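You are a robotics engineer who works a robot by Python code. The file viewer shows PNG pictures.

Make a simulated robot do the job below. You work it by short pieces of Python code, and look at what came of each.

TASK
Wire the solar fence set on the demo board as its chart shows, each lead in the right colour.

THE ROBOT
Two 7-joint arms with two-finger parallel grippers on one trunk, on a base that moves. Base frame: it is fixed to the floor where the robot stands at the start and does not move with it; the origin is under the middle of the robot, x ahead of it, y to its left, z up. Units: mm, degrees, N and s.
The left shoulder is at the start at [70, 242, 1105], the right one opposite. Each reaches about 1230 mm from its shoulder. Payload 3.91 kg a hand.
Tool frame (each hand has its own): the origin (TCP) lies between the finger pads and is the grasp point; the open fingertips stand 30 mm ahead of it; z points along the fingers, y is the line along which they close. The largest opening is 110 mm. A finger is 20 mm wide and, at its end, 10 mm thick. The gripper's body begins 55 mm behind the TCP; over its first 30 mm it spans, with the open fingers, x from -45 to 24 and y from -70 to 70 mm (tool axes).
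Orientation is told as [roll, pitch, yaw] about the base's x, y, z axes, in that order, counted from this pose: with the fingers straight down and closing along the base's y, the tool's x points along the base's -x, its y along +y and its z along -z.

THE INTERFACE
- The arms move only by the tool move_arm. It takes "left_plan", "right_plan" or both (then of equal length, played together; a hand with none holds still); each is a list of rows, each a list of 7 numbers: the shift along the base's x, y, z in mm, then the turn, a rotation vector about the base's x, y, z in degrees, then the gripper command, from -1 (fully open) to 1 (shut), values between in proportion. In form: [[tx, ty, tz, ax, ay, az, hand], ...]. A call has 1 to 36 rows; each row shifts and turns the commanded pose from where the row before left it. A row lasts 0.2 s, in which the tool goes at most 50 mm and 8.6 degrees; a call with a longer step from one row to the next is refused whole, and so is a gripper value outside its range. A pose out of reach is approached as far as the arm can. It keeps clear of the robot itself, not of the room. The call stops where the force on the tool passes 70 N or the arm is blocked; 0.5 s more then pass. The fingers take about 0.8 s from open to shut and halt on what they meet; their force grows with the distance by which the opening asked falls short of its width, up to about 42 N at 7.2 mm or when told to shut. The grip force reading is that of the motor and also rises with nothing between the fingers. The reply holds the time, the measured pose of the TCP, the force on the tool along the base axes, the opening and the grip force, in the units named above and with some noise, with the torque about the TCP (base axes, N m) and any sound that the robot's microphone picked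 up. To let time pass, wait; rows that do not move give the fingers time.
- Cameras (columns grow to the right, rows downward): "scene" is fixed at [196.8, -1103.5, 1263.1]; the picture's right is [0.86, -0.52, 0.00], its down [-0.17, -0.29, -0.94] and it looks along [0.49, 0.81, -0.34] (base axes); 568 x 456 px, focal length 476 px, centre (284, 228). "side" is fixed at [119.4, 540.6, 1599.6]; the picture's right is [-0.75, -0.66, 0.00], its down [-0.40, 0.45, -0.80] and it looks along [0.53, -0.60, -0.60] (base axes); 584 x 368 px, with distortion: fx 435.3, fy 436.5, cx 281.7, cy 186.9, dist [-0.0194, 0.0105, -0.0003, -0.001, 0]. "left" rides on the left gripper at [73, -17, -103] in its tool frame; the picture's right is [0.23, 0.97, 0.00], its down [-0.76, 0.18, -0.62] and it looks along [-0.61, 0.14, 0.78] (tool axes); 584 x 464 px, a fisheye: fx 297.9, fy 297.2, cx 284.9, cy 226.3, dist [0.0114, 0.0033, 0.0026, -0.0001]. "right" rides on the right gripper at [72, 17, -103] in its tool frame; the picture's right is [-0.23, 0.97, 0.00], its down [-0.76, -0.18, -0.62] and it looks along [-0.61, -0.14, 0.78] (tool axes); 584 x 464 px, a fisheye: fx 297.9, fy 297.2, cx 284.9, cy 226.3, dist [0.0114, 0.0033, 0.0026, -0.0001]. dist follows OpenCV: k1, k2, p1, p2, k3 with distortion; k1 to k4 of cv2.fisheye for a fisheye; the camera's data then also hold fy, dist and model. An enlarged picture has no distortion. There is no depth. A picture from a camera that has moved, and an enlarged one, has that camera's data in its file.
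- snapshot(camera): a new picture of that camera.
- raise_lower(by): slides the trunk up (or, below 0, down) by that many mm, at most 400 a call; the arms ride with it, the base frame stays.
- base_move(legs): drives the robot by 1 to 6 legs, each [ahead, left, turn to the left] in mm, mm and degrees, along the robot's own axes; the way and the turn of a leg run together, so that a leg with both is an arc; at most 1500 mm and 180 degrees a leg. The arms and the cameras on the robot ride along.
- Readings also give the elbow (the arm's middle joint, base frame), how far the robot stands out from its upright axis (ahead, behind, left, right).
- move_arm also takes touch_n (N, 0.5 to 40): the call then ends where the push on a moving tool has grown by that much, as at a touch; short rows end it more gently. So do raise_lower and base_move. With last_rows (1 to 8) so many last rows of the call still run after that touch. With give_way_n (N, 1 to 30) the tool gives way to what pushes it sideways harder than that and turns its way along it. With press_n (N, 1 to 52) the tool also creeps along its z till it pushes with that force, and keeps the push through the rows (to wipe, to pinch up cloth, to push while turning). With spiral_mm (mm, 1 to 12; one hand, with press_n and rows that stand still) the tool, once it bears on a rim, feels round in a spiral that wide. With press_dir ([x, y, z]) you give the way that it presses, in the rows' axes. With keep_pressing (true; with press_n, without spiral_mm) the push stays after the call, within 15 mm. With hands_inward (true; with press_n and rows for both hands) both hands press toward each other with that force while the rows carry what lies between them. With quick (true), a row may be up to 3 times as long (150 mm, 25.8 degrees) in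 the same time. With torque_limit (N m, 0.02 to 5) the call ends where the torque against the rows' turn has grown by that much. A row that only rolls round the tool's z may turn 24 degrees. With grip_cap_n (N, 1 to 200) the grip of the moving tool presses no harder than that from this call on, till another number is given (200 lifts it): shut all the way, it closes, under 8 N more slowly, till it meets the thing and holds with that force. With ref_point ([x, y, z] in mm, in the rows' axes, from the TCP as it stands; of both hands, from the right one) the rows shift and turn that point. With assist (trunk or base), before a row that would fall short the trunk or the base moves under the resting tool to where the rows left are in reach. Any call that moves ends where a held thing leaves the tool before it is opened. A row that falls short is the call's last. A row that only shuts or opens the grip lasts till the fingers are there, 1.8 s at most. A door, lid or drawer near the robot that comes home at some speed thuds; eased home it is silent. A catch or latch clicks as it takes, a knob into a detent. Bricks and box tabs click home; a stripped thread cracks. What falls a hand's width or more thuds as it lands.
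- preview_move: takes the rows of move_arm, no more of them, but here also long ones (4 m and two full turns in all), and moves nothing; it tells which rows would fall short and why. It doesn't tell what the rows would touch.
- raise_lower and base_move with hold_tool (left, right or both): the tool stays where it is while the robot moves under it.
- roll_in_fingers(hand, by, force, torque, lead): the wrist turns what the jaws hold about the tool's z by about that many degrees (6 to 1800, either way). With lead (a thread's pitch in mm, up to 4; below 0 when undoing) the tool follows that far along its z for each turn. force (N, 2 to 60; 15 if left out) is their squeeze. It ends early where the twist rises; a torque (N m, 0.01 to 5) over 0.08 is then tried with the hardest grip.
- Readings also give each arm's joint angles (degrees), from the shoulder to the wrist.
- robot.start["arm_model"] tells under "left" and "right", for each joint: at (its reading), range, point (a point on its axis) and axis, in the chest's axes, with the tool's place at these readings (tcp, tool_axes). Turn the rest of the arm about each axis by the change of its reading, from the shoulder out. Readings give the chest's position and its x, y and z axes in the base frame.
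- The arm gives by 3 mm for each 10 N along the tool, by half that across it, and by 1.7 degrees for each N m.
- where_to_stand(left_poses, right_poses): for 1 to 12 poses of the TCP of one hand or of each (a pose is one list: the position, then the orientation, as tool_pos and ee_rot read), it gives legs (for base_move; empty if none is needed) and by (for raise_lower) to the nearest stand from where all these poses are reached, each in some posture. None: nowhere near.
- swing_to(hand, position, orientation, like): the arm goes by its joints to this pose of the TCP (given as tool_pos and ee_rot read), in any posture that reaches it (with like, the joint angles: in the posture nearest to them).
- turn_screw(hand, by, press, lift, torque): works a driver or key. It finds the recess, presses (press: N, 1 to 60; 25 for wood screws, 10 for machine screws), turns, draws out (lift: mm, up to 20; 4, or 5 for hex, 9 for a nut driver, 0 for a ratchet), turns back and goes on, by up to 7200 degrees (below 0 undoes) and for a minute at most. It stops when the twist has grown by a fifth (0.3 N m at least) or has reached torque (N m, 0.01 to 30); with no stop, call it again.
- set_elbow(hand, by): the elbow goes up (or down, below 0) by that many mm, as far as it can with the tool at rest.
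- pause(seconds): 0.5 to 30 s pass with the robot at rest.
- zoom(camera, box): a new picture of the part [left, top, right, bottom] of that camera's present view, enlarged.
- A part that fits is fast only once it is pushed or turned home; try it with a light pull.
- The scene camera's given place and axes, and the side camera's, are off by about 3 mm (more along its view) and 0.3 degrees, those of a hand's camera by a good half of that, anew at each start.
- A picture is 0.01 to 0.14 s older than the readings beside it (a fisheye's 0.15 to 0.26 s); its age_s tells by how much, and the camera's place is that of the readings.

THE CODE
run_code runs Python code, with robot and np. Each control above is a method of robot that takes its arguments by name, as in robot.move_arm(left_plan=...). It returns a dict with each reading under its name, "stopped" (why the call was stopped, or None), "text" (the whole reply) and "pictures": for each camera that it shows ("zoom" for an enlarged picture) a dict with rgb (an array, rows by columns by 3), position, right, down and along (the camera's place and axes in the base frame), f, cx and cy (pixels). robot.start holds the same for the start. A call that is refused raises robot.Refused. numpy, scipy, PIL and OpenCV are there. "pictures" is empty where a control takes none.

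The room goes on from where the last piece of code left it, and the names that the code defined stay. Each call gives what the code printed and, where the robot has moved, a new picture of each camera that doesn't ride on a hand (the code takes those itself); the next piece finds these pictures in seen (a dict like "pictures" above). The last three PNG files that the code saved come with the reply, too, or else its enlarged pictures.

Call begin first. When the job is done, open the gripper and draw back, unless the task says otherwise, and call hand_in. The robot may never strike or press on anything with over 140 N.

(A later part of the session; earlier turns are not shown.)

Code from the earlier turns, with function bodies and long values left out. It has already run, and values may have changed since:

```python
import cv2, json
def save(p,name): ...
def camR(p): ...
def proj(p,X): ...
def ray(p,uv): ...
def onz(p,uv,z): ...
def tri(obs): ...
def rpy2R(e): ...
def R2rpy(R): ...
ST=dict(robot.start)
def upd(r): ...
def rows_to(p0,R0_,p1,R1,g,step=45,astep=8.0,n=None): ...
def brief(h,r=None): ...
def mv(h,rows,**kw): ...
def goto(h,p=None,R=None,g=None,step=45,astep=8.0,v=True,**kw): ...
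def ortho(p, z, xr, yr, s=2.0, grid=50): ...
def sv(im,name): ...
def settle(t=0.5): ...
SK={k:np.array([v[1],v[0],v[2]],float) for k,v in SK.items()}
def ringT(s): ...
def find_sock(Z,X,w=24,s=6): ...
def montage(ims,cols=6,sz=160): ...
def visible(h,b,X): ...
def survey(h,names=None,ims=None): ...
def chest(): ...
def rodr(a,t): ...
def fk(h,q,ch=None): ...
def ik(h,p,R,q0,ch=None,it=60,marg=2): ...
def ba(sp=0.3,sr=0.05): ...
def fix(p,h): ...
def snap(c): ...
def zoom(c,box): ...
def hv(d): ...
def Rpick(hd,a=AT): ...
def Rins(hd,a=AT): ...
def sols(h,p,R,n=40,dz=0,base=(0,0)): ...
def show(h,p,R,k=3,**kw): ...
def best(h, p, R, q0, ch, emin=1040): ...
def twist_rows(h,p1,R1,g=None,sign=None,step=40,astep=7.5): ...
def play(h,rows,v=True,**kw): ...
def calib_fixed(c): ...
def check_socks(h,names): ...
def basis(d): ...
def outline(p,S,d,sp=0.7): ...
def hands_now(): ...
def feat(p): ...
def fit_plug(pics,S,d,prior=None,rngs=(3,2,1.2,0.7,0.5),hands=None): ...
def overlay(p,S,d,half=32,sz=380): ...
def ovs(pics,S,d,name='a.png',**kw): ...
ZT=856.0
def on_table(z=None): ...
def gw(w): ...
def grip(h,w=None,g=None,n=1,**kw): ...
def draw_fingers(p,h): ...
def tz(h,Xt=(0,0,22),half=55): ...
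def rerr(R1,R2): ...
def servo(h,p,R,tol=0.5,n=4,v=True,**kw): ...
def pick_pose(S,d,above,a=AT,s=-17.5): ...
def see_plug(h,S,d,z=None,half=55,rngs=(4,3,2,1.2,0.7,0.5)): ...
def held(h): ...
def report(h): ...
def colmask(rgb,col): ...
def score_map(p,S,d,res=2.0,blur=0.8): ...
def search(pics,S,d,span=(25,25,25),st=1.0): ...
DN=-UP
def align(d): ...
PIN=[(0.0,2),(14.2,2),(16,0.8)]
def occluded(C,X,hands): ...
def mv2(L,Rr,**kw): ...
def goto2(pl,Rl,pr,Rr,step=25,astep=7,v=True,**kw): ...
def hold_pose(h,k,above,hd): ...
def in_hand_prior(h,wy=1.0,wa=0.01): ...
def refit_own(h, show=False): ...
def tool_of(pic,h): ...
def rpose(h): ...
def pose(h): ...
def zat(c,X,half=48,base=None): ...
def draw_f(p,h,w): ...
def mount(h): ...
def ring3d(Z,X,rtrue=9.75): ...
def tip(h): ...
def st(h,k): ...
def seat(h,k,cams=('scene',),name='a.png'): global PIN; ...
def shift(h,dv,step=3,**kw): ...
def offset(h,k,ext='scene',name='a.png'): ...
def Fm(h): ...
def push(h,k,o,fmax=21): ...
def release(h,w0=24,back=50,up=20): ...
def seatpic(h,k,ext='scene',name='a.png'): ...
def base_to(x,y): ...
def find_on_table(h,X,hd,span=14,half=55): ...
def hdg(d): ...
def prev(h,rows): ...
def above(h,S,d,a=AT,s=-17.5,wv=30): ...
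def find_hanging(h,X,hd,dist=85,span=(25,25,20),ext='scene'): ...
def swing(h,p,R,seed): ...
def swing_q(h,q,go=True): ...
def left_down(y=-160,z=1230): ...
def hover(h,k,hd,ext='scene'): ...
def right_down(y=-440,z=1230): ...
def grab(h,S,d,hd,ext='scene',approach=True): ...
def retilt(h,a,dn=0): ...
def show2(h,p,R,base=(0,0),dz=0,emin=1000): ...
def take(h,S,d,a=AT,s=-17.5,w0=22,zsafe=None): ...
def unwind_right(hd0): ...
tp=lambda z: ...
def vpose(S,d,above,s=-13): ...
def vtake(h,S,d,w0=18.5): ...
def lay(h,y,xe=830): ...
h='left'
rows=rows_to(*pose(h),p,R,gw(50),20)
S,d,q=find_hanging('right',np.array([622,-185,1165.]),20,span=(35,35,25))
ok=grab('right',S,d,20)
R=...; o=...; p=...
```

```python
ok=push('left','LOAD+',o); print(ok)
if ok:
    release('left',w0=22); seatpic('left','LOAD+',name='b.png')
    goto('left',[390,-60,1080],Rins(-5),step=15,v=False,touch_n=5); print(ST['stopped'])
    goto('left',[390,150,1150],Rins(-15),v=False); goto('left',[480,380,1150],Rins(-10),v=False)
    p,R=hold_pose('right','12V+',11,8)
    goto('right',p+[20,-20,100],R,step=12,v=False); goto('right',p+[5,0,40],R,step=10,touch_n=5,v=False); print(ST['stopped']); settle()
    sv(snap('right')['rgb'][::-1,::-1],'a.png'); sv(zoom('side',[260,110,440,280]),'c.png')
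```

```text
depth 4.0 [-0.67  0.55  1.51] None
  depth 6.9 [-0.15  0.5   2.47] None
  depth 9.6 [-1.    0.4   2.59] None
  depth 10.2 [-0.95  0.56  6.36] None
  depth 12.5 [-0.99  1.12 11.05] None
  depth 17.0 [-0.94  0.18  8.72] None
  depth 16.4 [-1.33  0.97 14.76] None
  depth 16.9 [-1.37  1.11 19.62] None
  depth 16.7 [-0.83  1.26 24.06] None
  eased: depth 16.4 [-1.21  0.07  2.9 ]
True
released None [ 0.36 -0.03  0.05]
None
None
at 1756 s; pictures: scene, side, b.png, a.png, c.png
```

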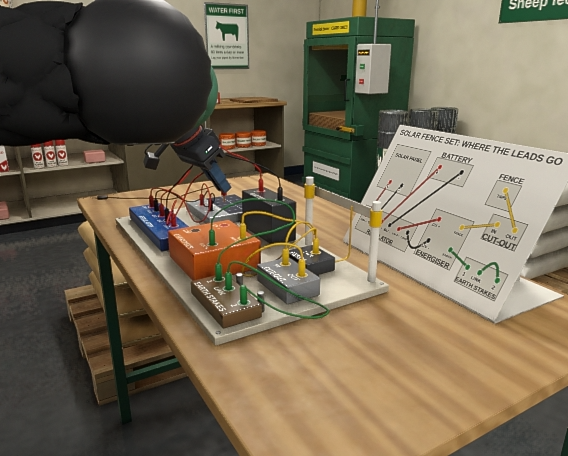

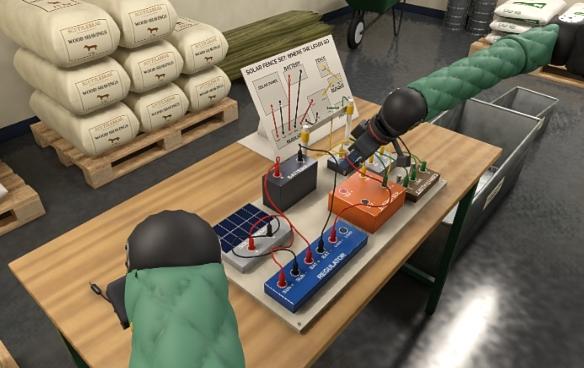

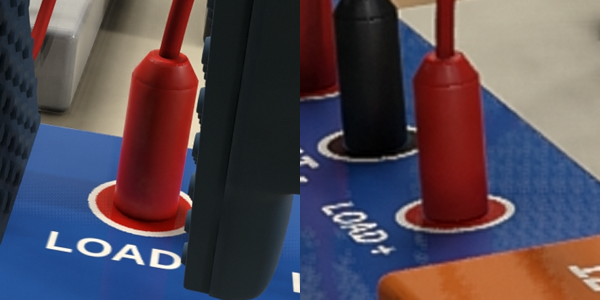

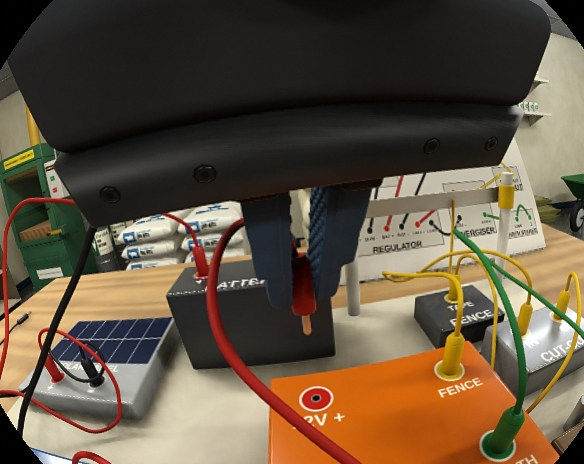

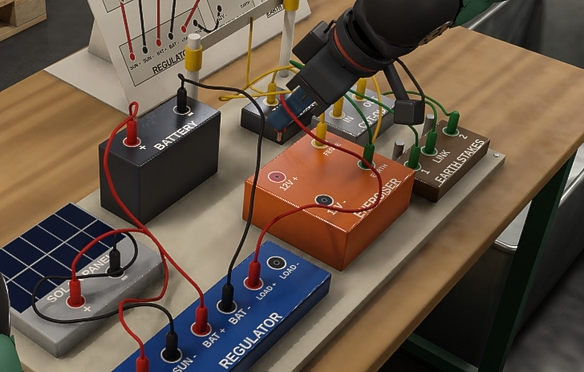

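```python
o=hover('right','12V+',8)
if o is not None and np.hypot(*o[:2])<0.9:
    ok=push('right','12V+',o); print(ok); sv(zoom('side',[280,130,440,270]),'c.png'); sv(snap('right')['rgb'][::-1,::-1],'b.png')
```

```text
own [-1.65 -2.63 11.  ] ring 9.74 q 1.00 [(49, 0.98)] X3-SK [-0.25  0.99 -0.28]
  scene [-2.54 -1.91 11.99] [-0. -0. -1.] [(59, 0.88)]
  both [-2.72 -2.6  11.76]
  own [ 0.95 -0.38 10.83] ring 9.82 q 1.00 [(49, 1.0)] X3-SK [1.03 0.99 0.51]
  scene [ 0.12  0.35 11.91] [-0. -0. -1.] [(63, 0.9)]
  both [-0.11 -0.34 11.61]
  depth 5.5 [0.68 2.75 1.85] None
  depth 7.3 [0.62 3.02 2.21] None
  depth 11.3 [0.58 2.89 3.67] None
  depth 12.0 [0.29 2.49 7.66] None
  depth 14.7 [0.82 2.68 7.32] None
  depth 16.9 [ 1.34  2.49 11.1 ] None
  depth 16.7 [ 0.88  2.32 15.7 ] None
  depth 17.2 [ 0.7   1.49 20.2 ] None
  depth 16.9 [ 0.9   1.24 24.55] None
  eased: depth 17.4 [1.03 2.85 6.05]
True
at 1777 s; pictures: scene, side, a.png, c.png, b.png
```

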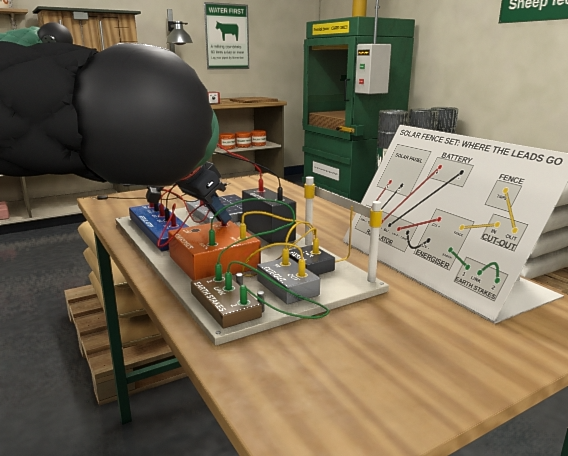

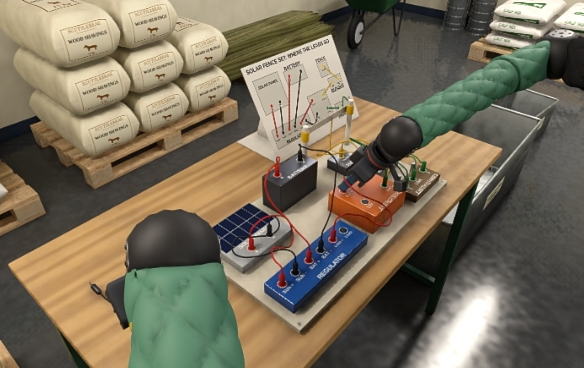

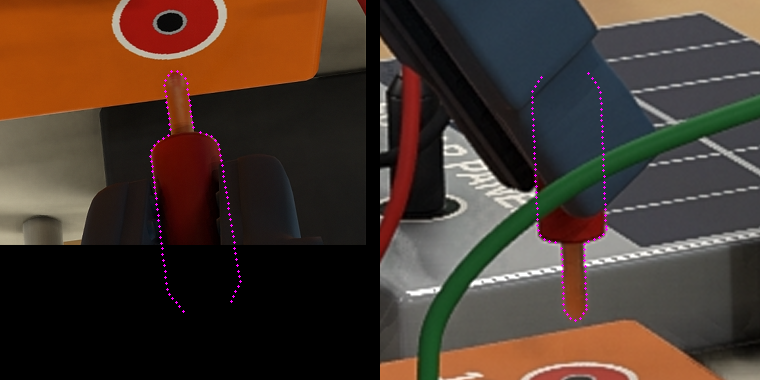

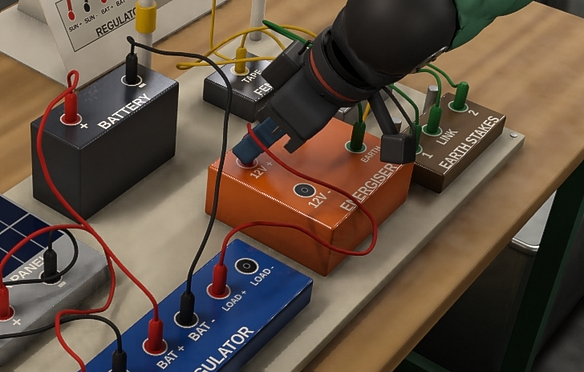

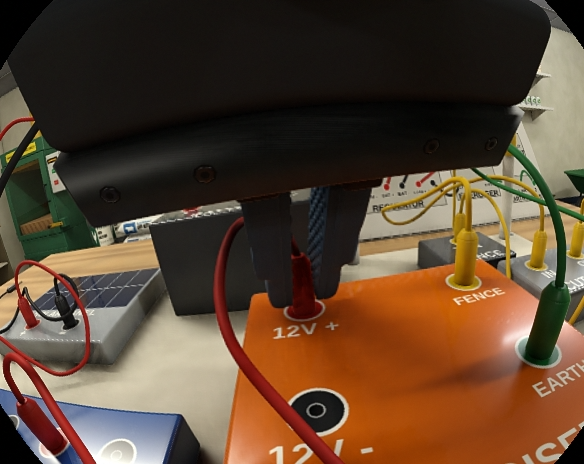

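```python
release('right',w0=21,back=28,up=14); seatpic('right','12V+')
r=shift('right',[-8,-22,10],step=5,touch_n=4); print(r['stopped']); r=shift('right',[-25,-10,90],step=8,touch_n=4); print(r['stopped']); settle()
goto('right',[470,-260,1160],Rins(8),step=15,v=False)
rows=rows_to(*pose('right'),[520,-190,1160],rpy2R([0,8,10]),-1,20)
if prev('right',rows): play('right',rows); settle(1)
T1=zat('right',[510,-170,930],half=100); sv(ortho(T1,925,(410,640),(-290,-40),3,grid=20),'b.png')
T2=zat('side',[510,-170,930],half=45); sv(T2,'c.png')
```

```text
released None [ 0.16  0.19 -0.04]
None
None
right t=1790.7 pos [ 520.3 -192.3 1159.6] rpy [ 0.2  7.8 10.2] F [ 0.3 -0.1 -0.6] w 110.2 gf 0.1 q [99, 32, -89, 101, 105, -98, 60] stop None
at 1792 s; pictures: scene, side, a.png, b.png, c.png
```

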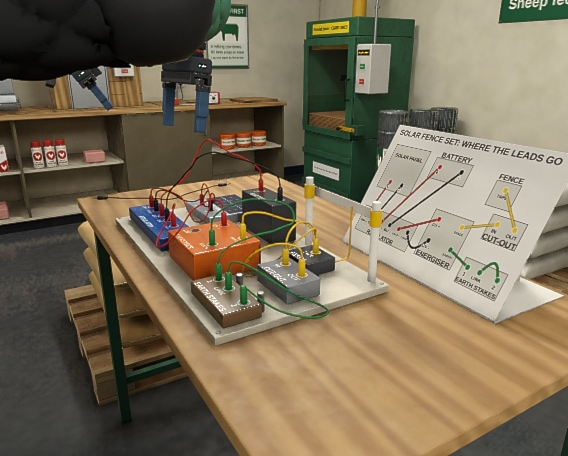

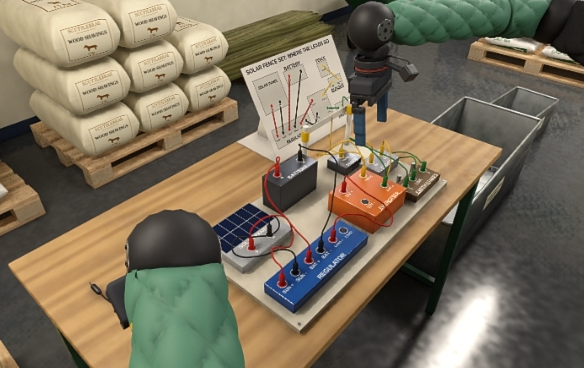

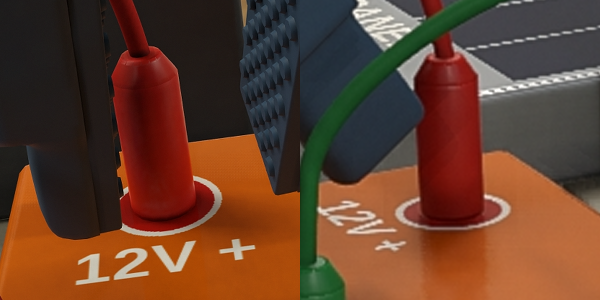

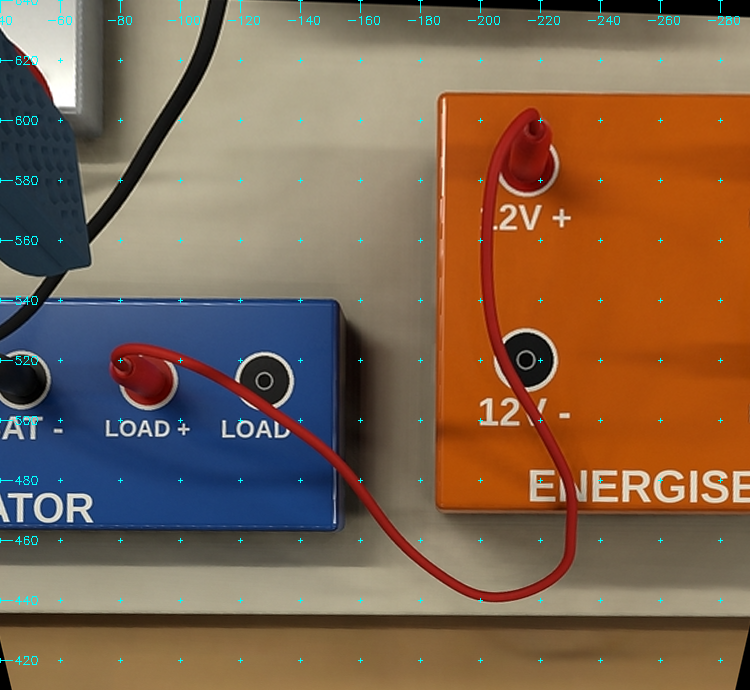

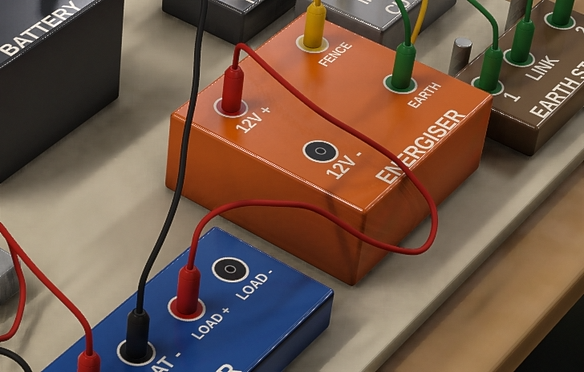

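```python
goto('right',[450,-520,1230],Rins(20),g=gw(50),v=False)
h='left'
rows=twist_rows(h,[700,350,1080],Rpick(0,40),sign=1,g=gw(50)); ok=prev(h,rows)
if ok:
    play(h,rows); S=np.array([847,352,ZT]); d=hv(0)
    p,R=pick_pose(S,d,60); rows=rows_to(*pose(h),p,R,gw(50),20); ok=prev(h,rows+rows_to(p,R,p-[0,0,60],R,0,20))
if ok:
    play(h,rows); settle(1); print(ST['left_elbow'])
    if ST['left_elbow'][2]<1100: upd(robot.set_elbow(hand=h,by=float(1180-ST['left_elbow'][2]))); settle(); print(ST['left_elbow'])
    S,d,Zp=find_on_table(h,S,0,span=10); S,d,Zp=above(h,S,d); ok=take(h,S,d); print(ok)
if ok:
    goto(h,[720,320,1100],Rpick(0),step=15,v=False); goto(h,[600,280,1340],Rpick(0,25),step=12,v=False); settle(1)
    goto(h,[640,240,1590],Rpick(-10,20),step=15)
```

```text
left t=1798.9 pos [ 696.1  352.3 1075.9] rpy [ -0.2  49.9 179.5] F [-0.4  0.4  0.3] w 50.4 gf 0.1 q [70, 65, -66, 98, 54, -54, -142] stop None
left t=1802.1 pos [810.2 350.1 933.8] rpy [   0.5   57.  -179.7] F [0.2 0.4 0.5] w 50.4 gf 0.1 q [62, 53, -67, 78, 42, -36, -140] stop None
[165.6, 505.2, 1086.9]
[186.0, 514.1, 1177.6]
plug [846.67 350.57 856.  ] hd -0.3 score 0.63 [(135, 0.67)]
left t=1807.3 pos [809.  348.9 892.3] rpy [ -0.3  56.8 179.7] F [-0.5 -0.9  0.4] w 30.4 gf 0.0 q [79, 53, -97, 77, 37, -26, -120] stop None
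plug [845.71 351.85 856.  ] hd -0.9 [(134, 0.75)]
touch True C1 [828.16 352.45 850.78] [ 0.19  0.29 -0.13]
  plug [844.21 351.87 856.78] [(132, 0.7)] by size dz -6.8 err [-1.45 -0.23  0.  ] dh -0.7
grip 10.5 42.3 [-0.84 -0.49  1.37]
own [ 3.49  0.2  41.52] [0.54 0.   0.84] [(40, 1.0)]
True
left t=1831.4 pos [ 640.1  239.2 1589.8] rpy [  0.5  70.3 170.4] F [ 0.4 -0.1  0.4] w 10.5 gf 42.3 q [117, 58, -79, 95, 73, -60, -147] stop None
at 1832 s; pictures: scene, side, b.png, a.png
```

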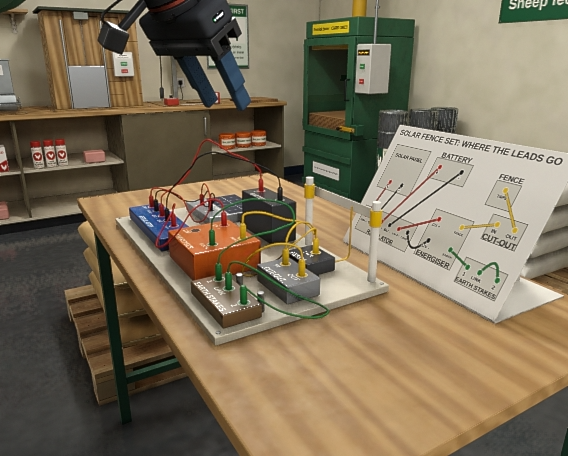

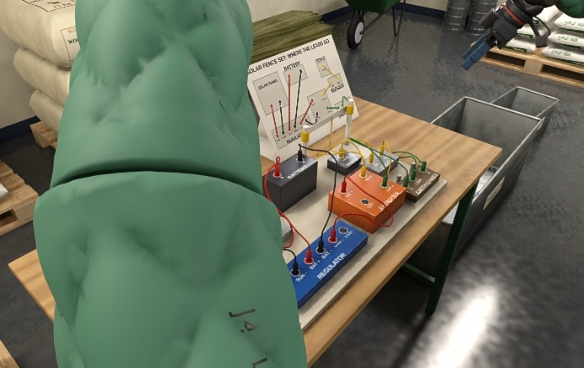

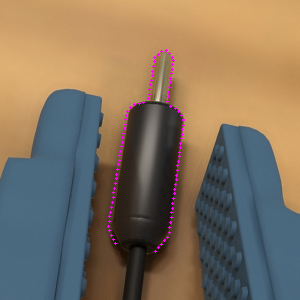

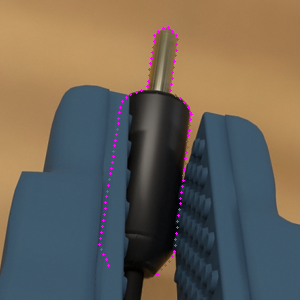

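```python
goto('left',[640,-190,1595],Rpick(-20,20),step=10); print(ST['left_elbow'])
S,d,q=find_hanging('right',np.array([622,-185,1165.]),20,span=(35,35,25)); print(ST['right_elbow'])
```

```text
left t=1842.2 pos [ 639.3 -191.6 1595.2] rpy [ -1.1  70.3 158.8] F [-0.2  0.5 -0.2] w 10.5 gf 42.2 q [119, 27, -81, 92, 62, -64, -125] stop None
[281.7, 306.5, 1482.3]
hanging [ 620.73 -179.95 1159.19] [-0.    0.03 -1.  ] score 0.51 [(136, 0.68), (153, 0.79)]
[271.7, -726.7, 1292.8]
at 1849 s; pictures: scene, side, b.png
```

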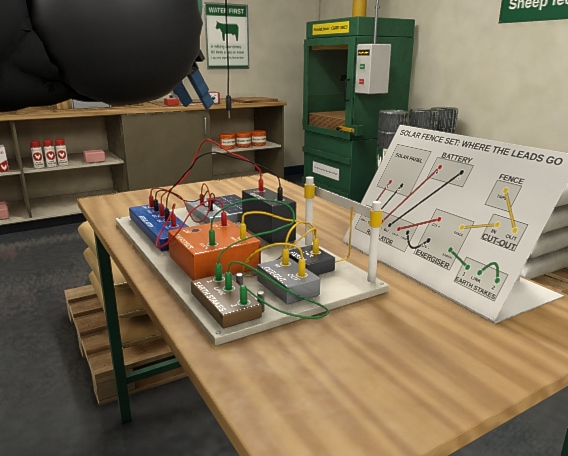

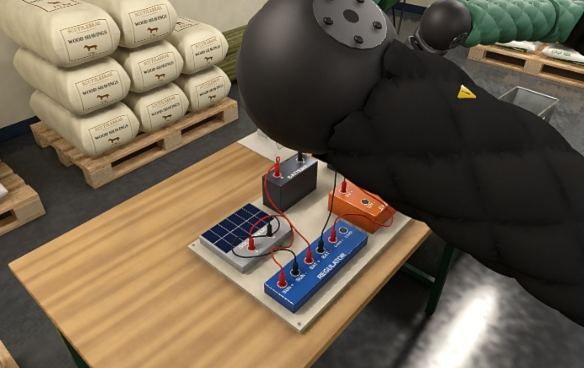

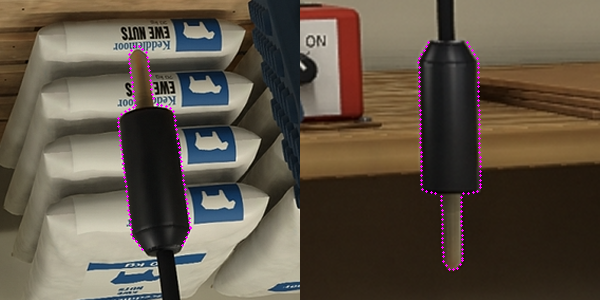

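```python
upd(robot.set_elbow(hand='right',by=70)); settle()
ok=grab('right',S,d,20)
if ok:
    left_down(y=-90,z=1270)
    if ST['left_elbow'][2]<1330: upd(robot.set_elbow(hand='left',by=100)); settle()
    p,R=hold_pose('left','LOAD-',11,-3)
    goto2(p+[15,0,200],R,[570,-390,1210],Rins(15),step=15,v=False)
    goto2(p+[25,0,70],R,[570,-370,1130],Rins(15),step=12,touch_n=5); print(ST['left_elbow'],ST['right_elbow'])
    goto('left',p+[25,0,4],R,step=6,touch_n=4,v=False); print(ST['stopped']); goto('left',p+[0,0,2],R,step=5,touch_n=4,v=False); print(ST['stopped']); settle()
    sv(zat('left',SK['LOAD-']+[0,0,10],half=110)['rgb'][::-1,::-1],'a.png'); sv(zoom('scene',[130,160,250,260]),'c.png')
```

```text
seat [-4.42 -0.06 49.58] [0.56 0.   0.83] own-both [-1.17 -0.18  0.2 ] [(133, 0.55), (80, 0.96)] [(133, 0.84)]
  seat [ 7.5   0.37 40.59] [0.54 0.   0.84] own-both [-0.12 -0.04  0.47] [(133, 0.95), (115, 0.88)] [(133, 0.97)]
  seat [10.51  0.62 37.32] [ 0.55 -0.    0.84] own-both [-1.45 -0.22  0.13] [(132, 0.59), (130, 0.84)] [(132, 0.87)]
  seat [ 9.48 -0.61 39.12] [0.55 0.   0.84] own-both [-2.49 -0.26 -0.61] [(132, 0.55), (128, 0.91)] [(132, 0.97)]
right held: shoulder [ 9.48  0.   39.12] a 33.1 side 0.0
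grip 10.5 42.1
own [ 9.44 -0.28 39.06] [ 0.55 -0.    0.84] [(50, 0.96)]
left t=1873.8 pos [ 600.2  -93.5 1269.6] rpy [  0.  -33.1 -20. ] F [-0.5  0.3  0. ] w 10.5 gf 41.9 q [94, 36, -72, 106, 73, -86, 48] stop None
[307.7, 379.5, 1275.8] [189.2, -798.3, 1343.5]
left t=1884.7 pos [ 518.1 -122.1 1028.7] rpy [ -0.1 -33.2  -3. ] F [ 0.  -0.1 -0.3] w 10.5 gf 42.1 q [95, 34, -101, 119, 56, -78, 87] stop None
right t=1884.7 pos [ 566.9 -368.1 1129.9] rpy [ -0.2 -33.   14.9] F [-0.7 -0.6 -1.2] w 10.5 gf 41.4 q [101, 55, -96, 117, 70, -68, 52] stop None
apart 271.0
[313.0, 373.3, 1272.4] [184.5, -813.8, 1295.5]
None
None
at 1890 s; pictures: scene, side, b.png, a.png, c.png
```

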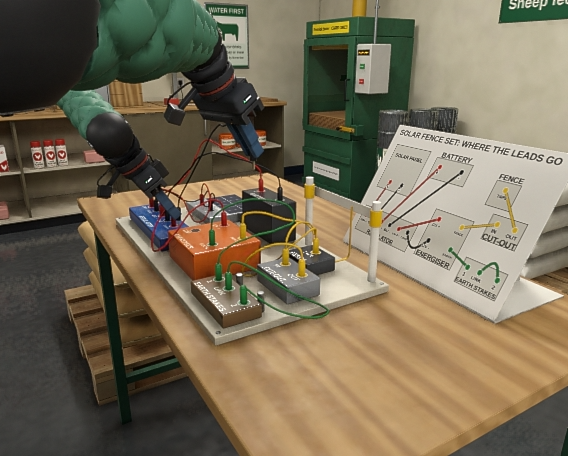

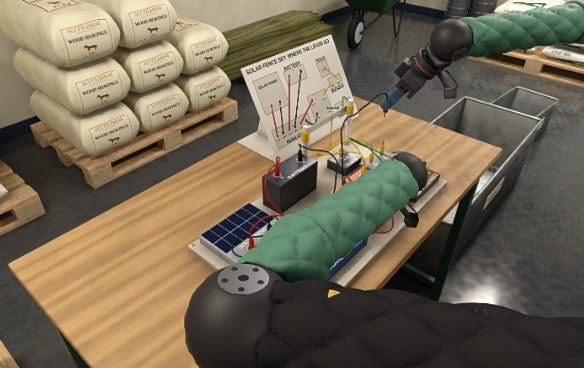

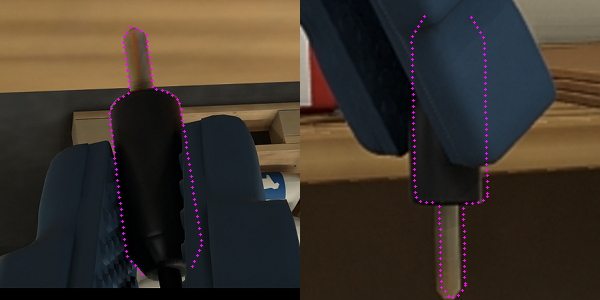

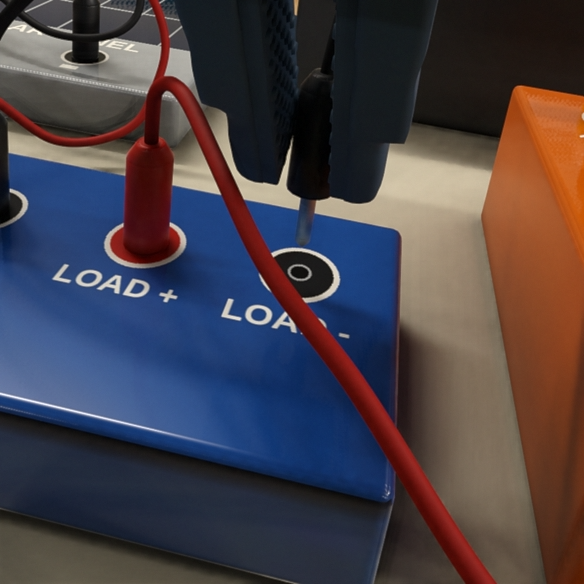

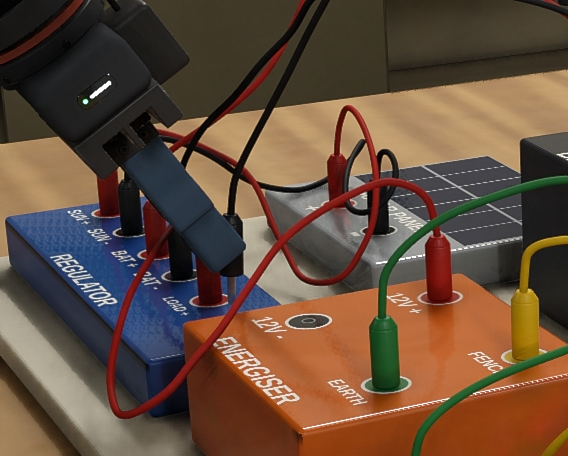

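```python
o=hover('left','LOAD-',-3)
if o is not None and np.hypot(*o[:2])<0.9:
    ok=push('left','LOAD-',o); print(ok); sv(snap('left')['rgb'][::-1,::-1],'b.png')
```

```text
own [-1.39  1.13 10.66] ring 9.81 q 0.67 [(41, 0.93)] X3-SK [ 0.72 -0.58  0.42]
  scene [-1.72  0.95 10.47] [-0.05  0.01 -1.  ] [(77, 0.88)]
  both [-1.5   1.12 10.66]
  own [ 0.79  0.26 10.15] ring 9.94 q 0.70 [(41, 0.93)] X3-SK [1.23 0.73 1.89]
  scene [-0.01  0.28 10.16] [-0.06  0.01 -1.  ] [(78, 0.76)]
  own [-0.05  0.48 10.88] ring 9.88 q 0.70 [(41, 0.9)] X3-SK [ 0.31 -0.44  1.3 ]
  scene [-0.42  0.29 10.68] [-0.06  0.01 -1.  ] [(81, 0.84)]
  both [-0.19  0.46 10.89]
  depth 3.6 [ 3.16 -0.66  1.78] None
  depth 6.6 [ 1.76 -0.22  1.52] None
  depth 9.4 [ 2.43 -0.29  5.12] None
  depth 10.0 [2.93 0.15 8.45] None
  depth 12.0 [ 2.1   0.23 12.72] None
  depth 15.9 [ 0.44  1.75 12.05] None
  depth 16.4 [ 0.12  2.99 16.81] None
  depth 15.9 [-1.03  1.28 21.01] None
  eased: depth 15.6 [0.09 0.86 1.78]
True
at 1911 s; pictures: scene, side, a.png, b.png
```

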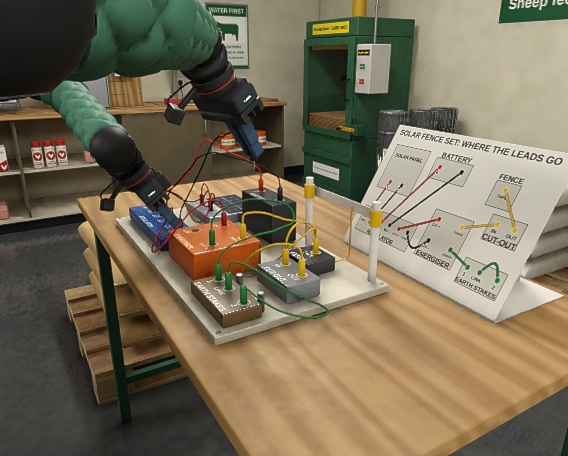

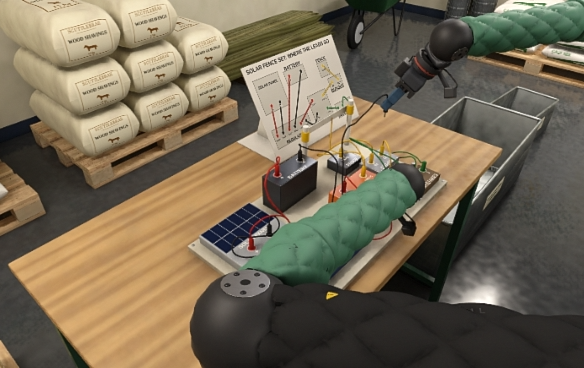

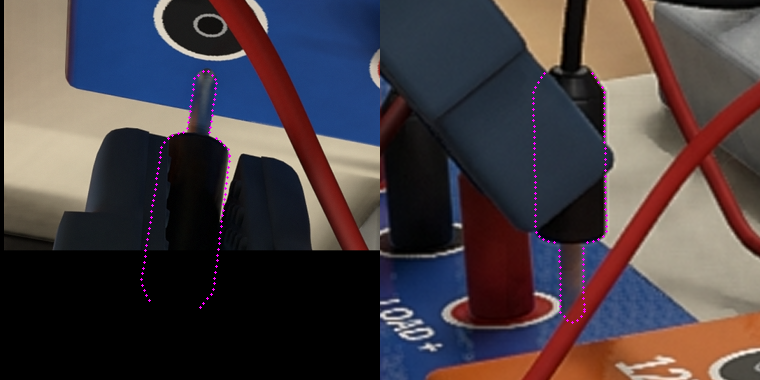

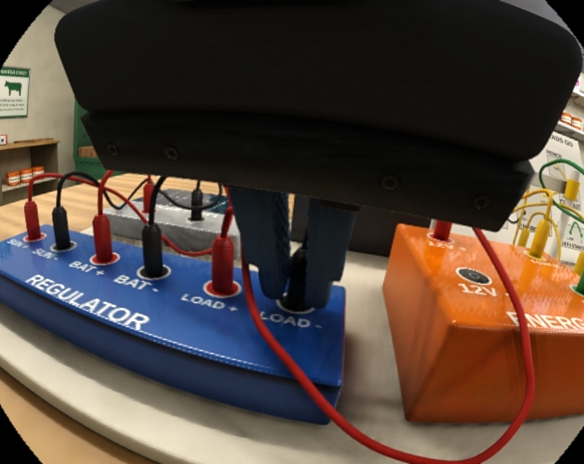

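```python
release('left',w0=21,back=30,up=45); seatpic('left','LOAD-',ext=None,name='b.png')
goto('left',[420,-110,1100],Rins(-3),step=12,v=False,touch_n=4); print(ST['stopped'])
goto('left',[390,150,1170],Rins(-15),v=False); goto('left',[450,420,1200],Rins(-10),v=False)
p,R=hold_pose('right','12V-',11,5)
goto('right',p+[0,-38,120],R,step=12,v=False); settle()
T1=zat('right',SK['12V-']+[0,0,20],half=90); sv(T1['rgb'][::-1,::-1],'a.png'); T2=zat('side',[510,-190,950],half=45); sv(T2,'c.png')
```

```text
released None [ 0.37 -0.35 -0.04]
None
at 1930 s; pictures: scene, side, b.png, a.png, c.png
```

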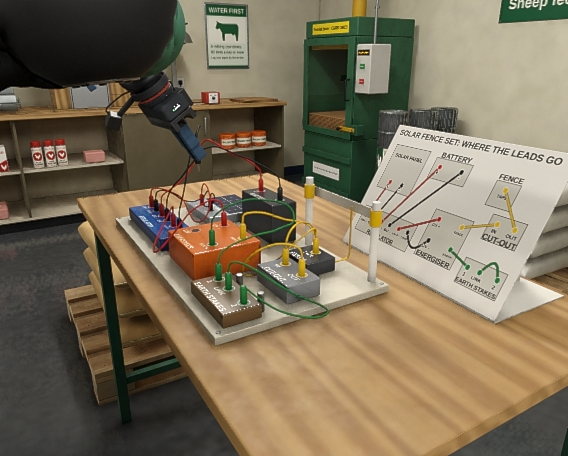

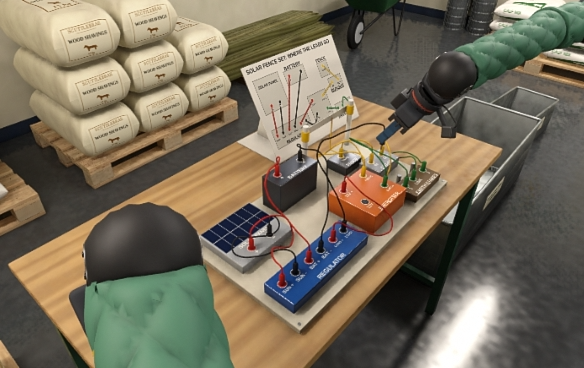

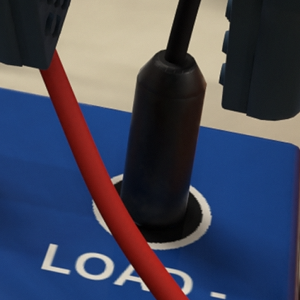

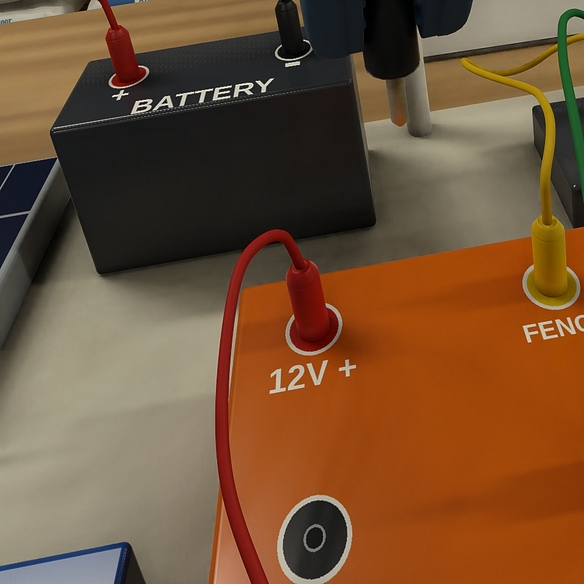

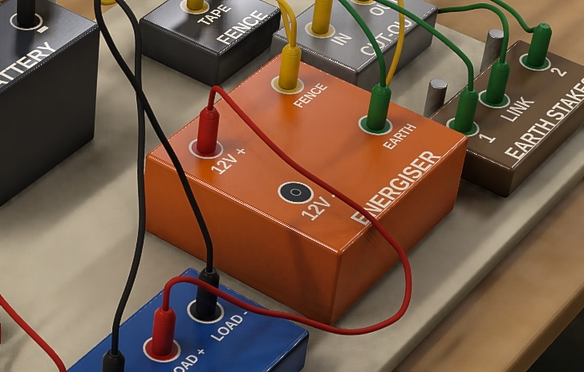

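```python
goto('right',p+[0,-36,-4],R,step=8,touch_n=4,v=False); print(ST['stopped'])
goto('right',p+[0,0,-4],R,step=4,touch_n=4,v=False); print(ST['stopped']); settle()
o=hover('right','12V-',5)
sv(zat('right',SK['12V-']+[0,0,10],half=110)['rgb'][::-1,::-1],'b.png')
```

```text
None
None
  own [-0.77 -0.94  9.64] ring 9.84 q 0.67 [(50, 1.0)] X3-SK [1.08 1.66 0.79]
  scene [-1.36 -0.36 10.34] [ 0.01  0.   -1.  ] [(70, 0.86)]
  both [-1.5  -0.88 10.17]
  own [0.87 0.28 9.83] ring 9.87 q 0.67 [(50, 0.96)] X3-SK [ 0.49 -0.67  1.14]
  scene [ 0.22  0.9  10.63] [ 0.01  0.   -1.  ] [(69, 0.84)]
  both [ 0.07  0.35 10.43]
at 1944 s; pictures: scene, side, a.png, b.png
```

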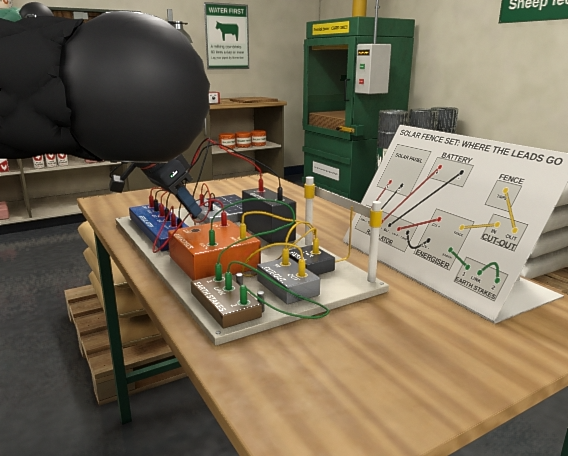

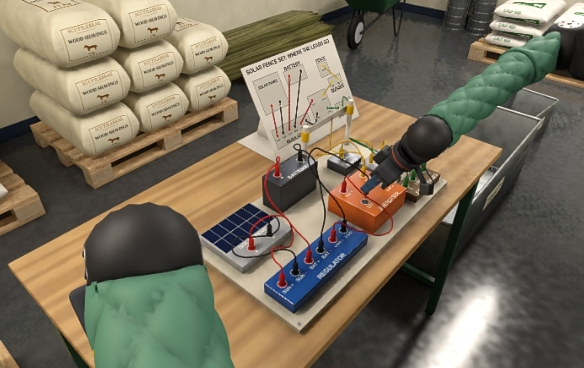

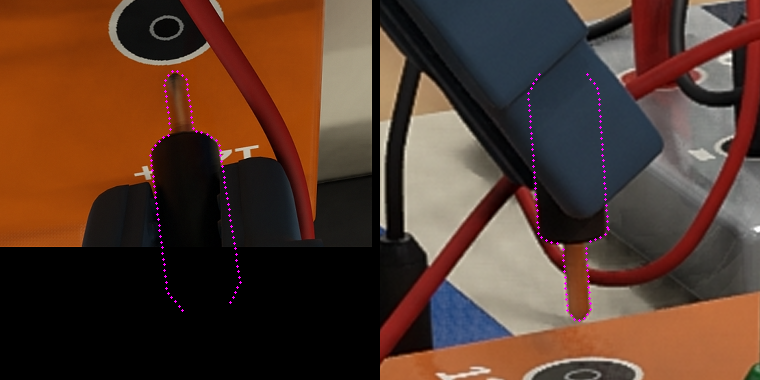

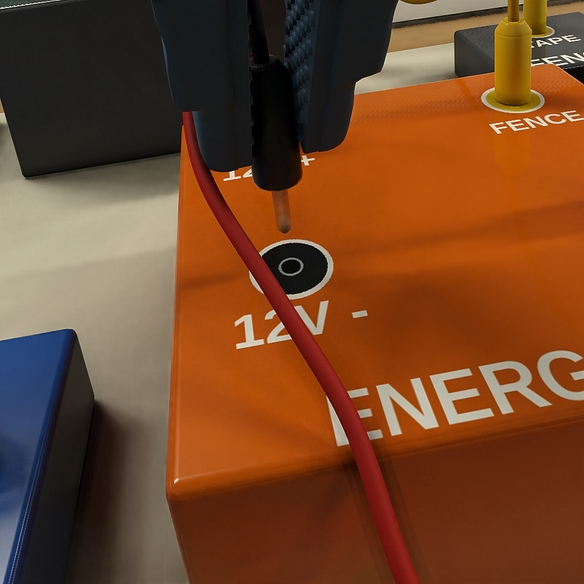

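```python
ok=push('right','12V-',o); print(ok)
if ok:
    sv(zoom('side',[280,130,440,270]),'c.png')
    release('right',w0=21,back=32,up=42); seatpic('right','12V-')
    r=shift('right',[-50,-25,70],step=8,touch_n=4); print(r['stopped'])
    goto('right',[380,-420,1200],Rins(8),step=20,touch_n=None) if False else goto('right',[380,-420,1200],Rins(8),step=20)
    goto('right',[330,-700,1280],Rins(15),v=False); settle(1)
    sv(zoom('side',[190,110,450,320]),'b.png')
```

```text
depth 4.0 [-0.49 -1.82  0.98] None
  depth 5.3 [-1.69 -1.44  3.42] None
  depth 9.1 [ 0.12 -2.28  2.72] None
  depth 11.0 [-0.93 -1.46  4.15] None
  depth 12.0 [-2.   -1.37  9.09] None
  depth 15.6 [ 0.59 -2.06  8.06] None
  depth 16.6 [-0.99 -1.8  15.42] None
  depth 16.7 [ 0.95 -2.5  17.76] None
  depth 16.7 [ 0.97 -3.68 22.7 ] None
  eased: depth 15.8 [ 0.49 -1.37  3.4 ]
True
released None [-0.07  0.27 -0.04]
None
right t=1970.9 pos [ 382.9 -422.5 1200.3] rpy [ -0.1 -33.    8. ] F [ 0.  -0.2 -0.3] w 21.5 gf 0.0 q [108, 70, -91, 138, 76, -80, 62] stop None
at 1974 s; pictures: scene, side, c.png, a.png, b.png
```

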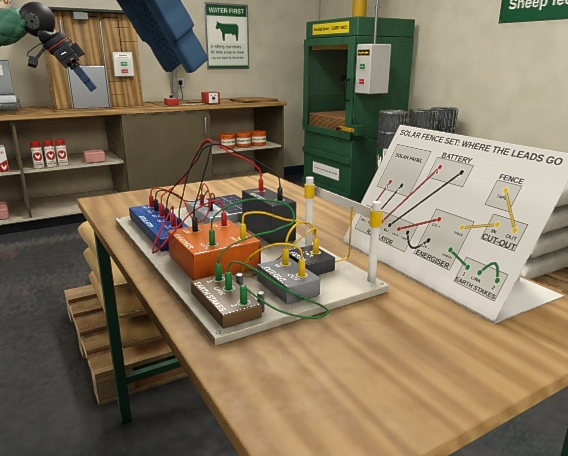

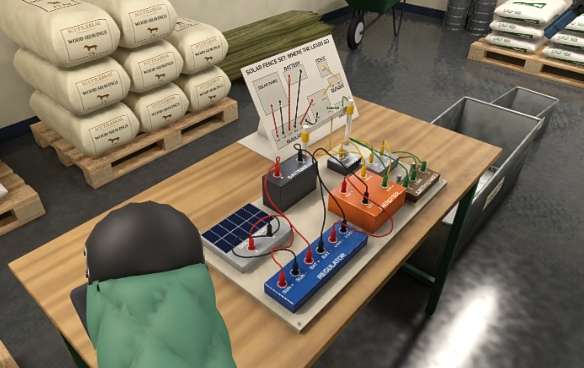

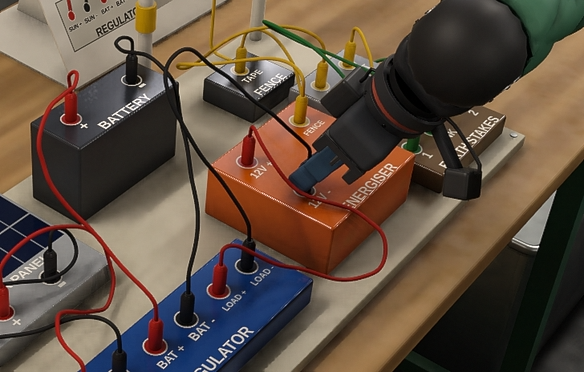

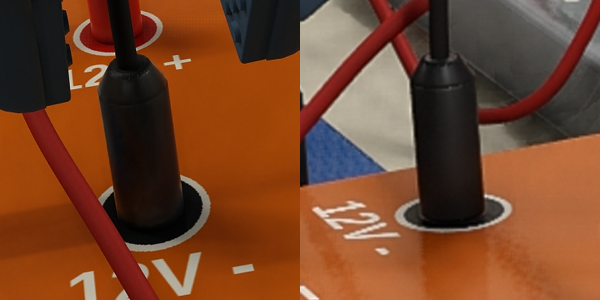

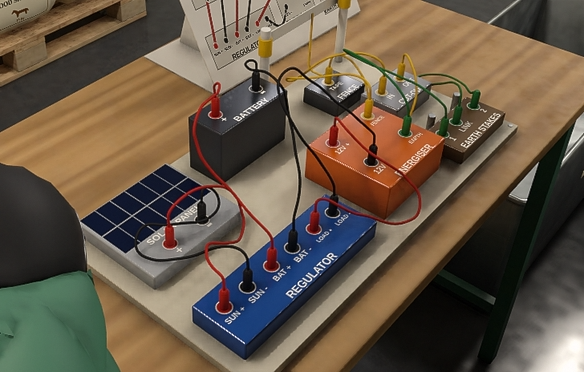

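```python
goto('left',[380,520,1200],Rins(-10),g=-1,v=False); grip('right',g=-1); settle(3)
old=PIN; PIN=[(-3,0.3),(-2,0.3)]; ims={'side':[],'scene':[]}
try:
    for k in SK:
        X=SK[k]; s=k.ljust(6)
        for c in ims:
            Z=zat(c,X+[0,0,12],half=40 if c=='scene' else 32)
            S,d,q=fit_plug([Z],X,DN,lambda S,d:[(S[0]-X[0])/0.1,(S[1]-X[1])/0.1,d[0]/0.002,d[1]/0.002],rngs=(3,2,1.2,0.7),hands=[])
            s+='  %s dz %+.1f q %.2f'%(c,S[2]-X[2],q[0][1])
            cc=proj(Z,X+[0,0,13])[0]; sc=Z['f']/np.linalg.norm(X-Z['position']); kk=200/(50*sc)
            ims[c].append((k,cv2.warpAffine(Z['rgb'],np.array([[kk,0,100-kk*cc[0]],[0,kk,100-kk*cc[1]]]),(200,200),flags=cv2.INTER_CUBIC)))
        print(s)
finally: PIN=old
sv(montage(ims['side'],7,170),'a.png'); sv(montage(ims['scene'],7,170),'b.png')
sv(np.concatenate([zoom('side',[250,30,370,160])['rgb'][:368,:584],cv2.resize(zoom('scene',[345,115,568,325])['rgb'],(458,368))],1),'c.png')
```

```text
SUN+    side dz -0.5 q 0.90  scene dz -0.9 q 0.68
SUN-    side dz -4.1 q 0.57  scene dz -0.8 q 0.71
BAT+    side dz -0.6 q 0.89  scene dz -1.0 q 0.77
BAT-    side dz -3.7 q 0.65  scene dz -1.0 q 0.62
LOAD+   side dz -3.6 q 0.70  scene dz -1.0 q 0.79
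LOAD-   side dz -3.2 q 0.62  scene dz -0.1 q 0.45
SOL+    side dz -3.6 q 0.64  scene dz -0.4 q 0.64
SOL-    side dz -3.5 q 0.57  scene dz -0.7 q 0.49
B+      side dz -2.9 q 0.82  scene dz -1.4 q 0.83
B-      side dz -2.5 q 0.72  scene dz -1.5 q 0.57
12V+    side dz -2.6 q 0.77  scene dz -1.0 q 0.84
12V-    side dz -3.1 q 0.64  scene dz -1.2 q 0.67
EF      side dz -3.9 q 0.77  scene dz +0.2 q 0.84
EE      side dz -2.7 q 0.77  scene dz -2.1 q 0.62
IN      side dz -2.3 q 0.77  scene dz -1.4 q 0.77
OUT     side dz -2.3 q 0.73  scene dz -1.6 q 0.80
TAPE    side dz -3.2 q 0.77  scene dz -1.5 q 0.82
S1      side dz -1.0 q 0.85  scene dz -1.6 q 0.77
LINK    side dz -2.4 q 0.76  scene dz -1.8 q 0.73
S2      side dz -2.4 q 0.75  scene dz -1.9 q 0.70
at 1979 s; pictures: scene, side, a.png, b.png, c.png
```

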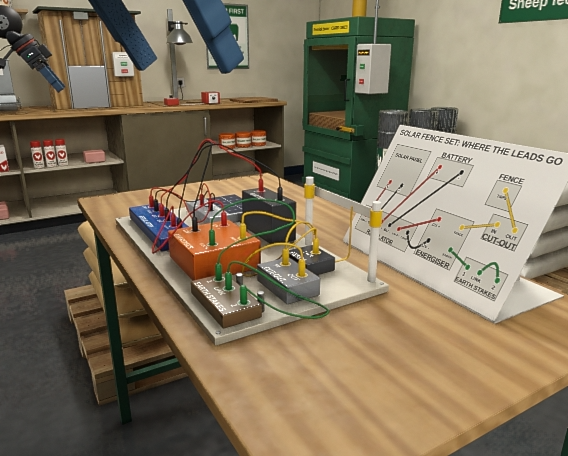

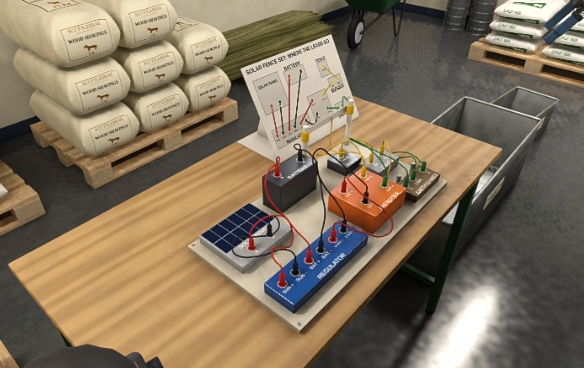

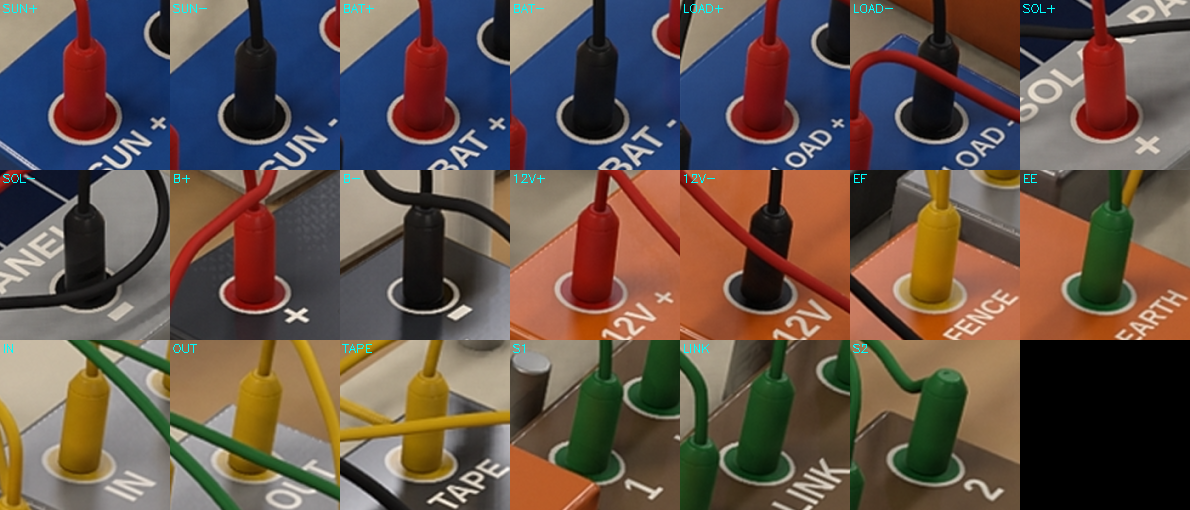

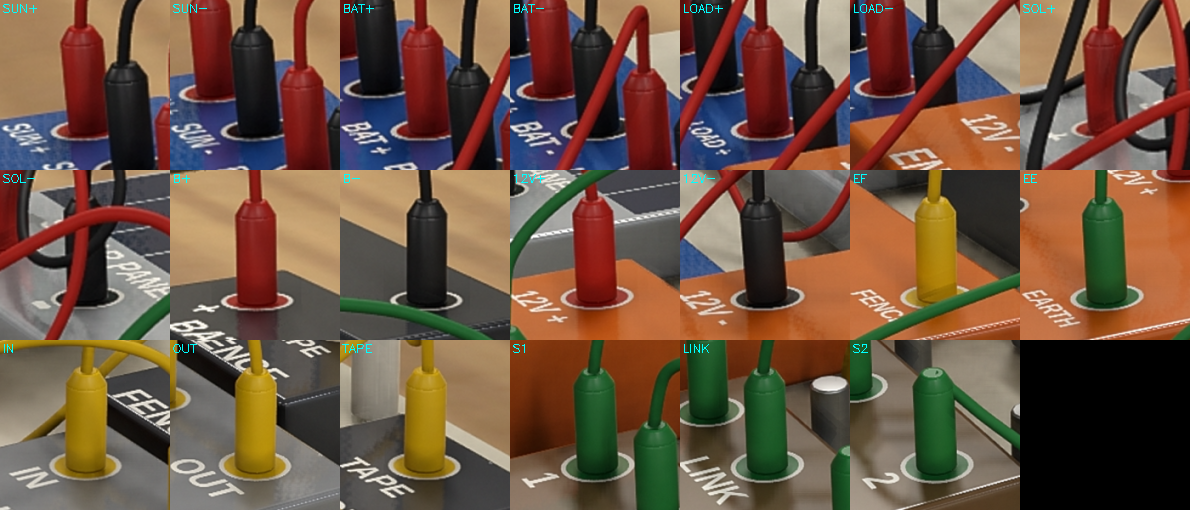

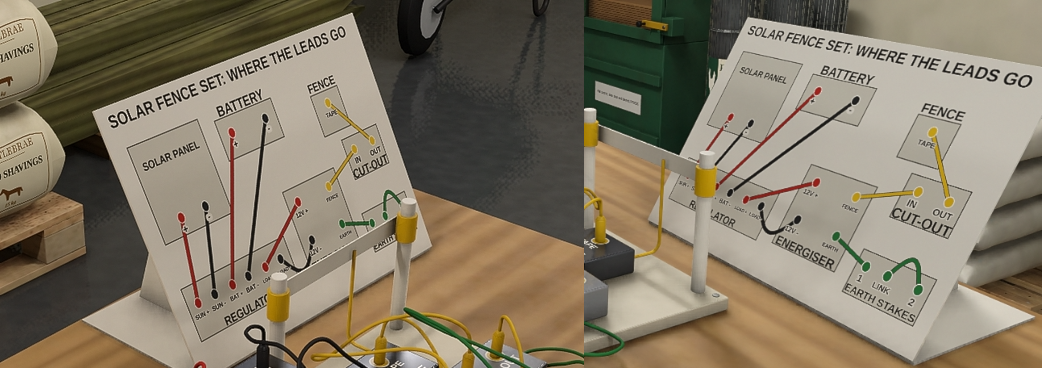

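Request:
hand_in()

```text
Handed in.
```

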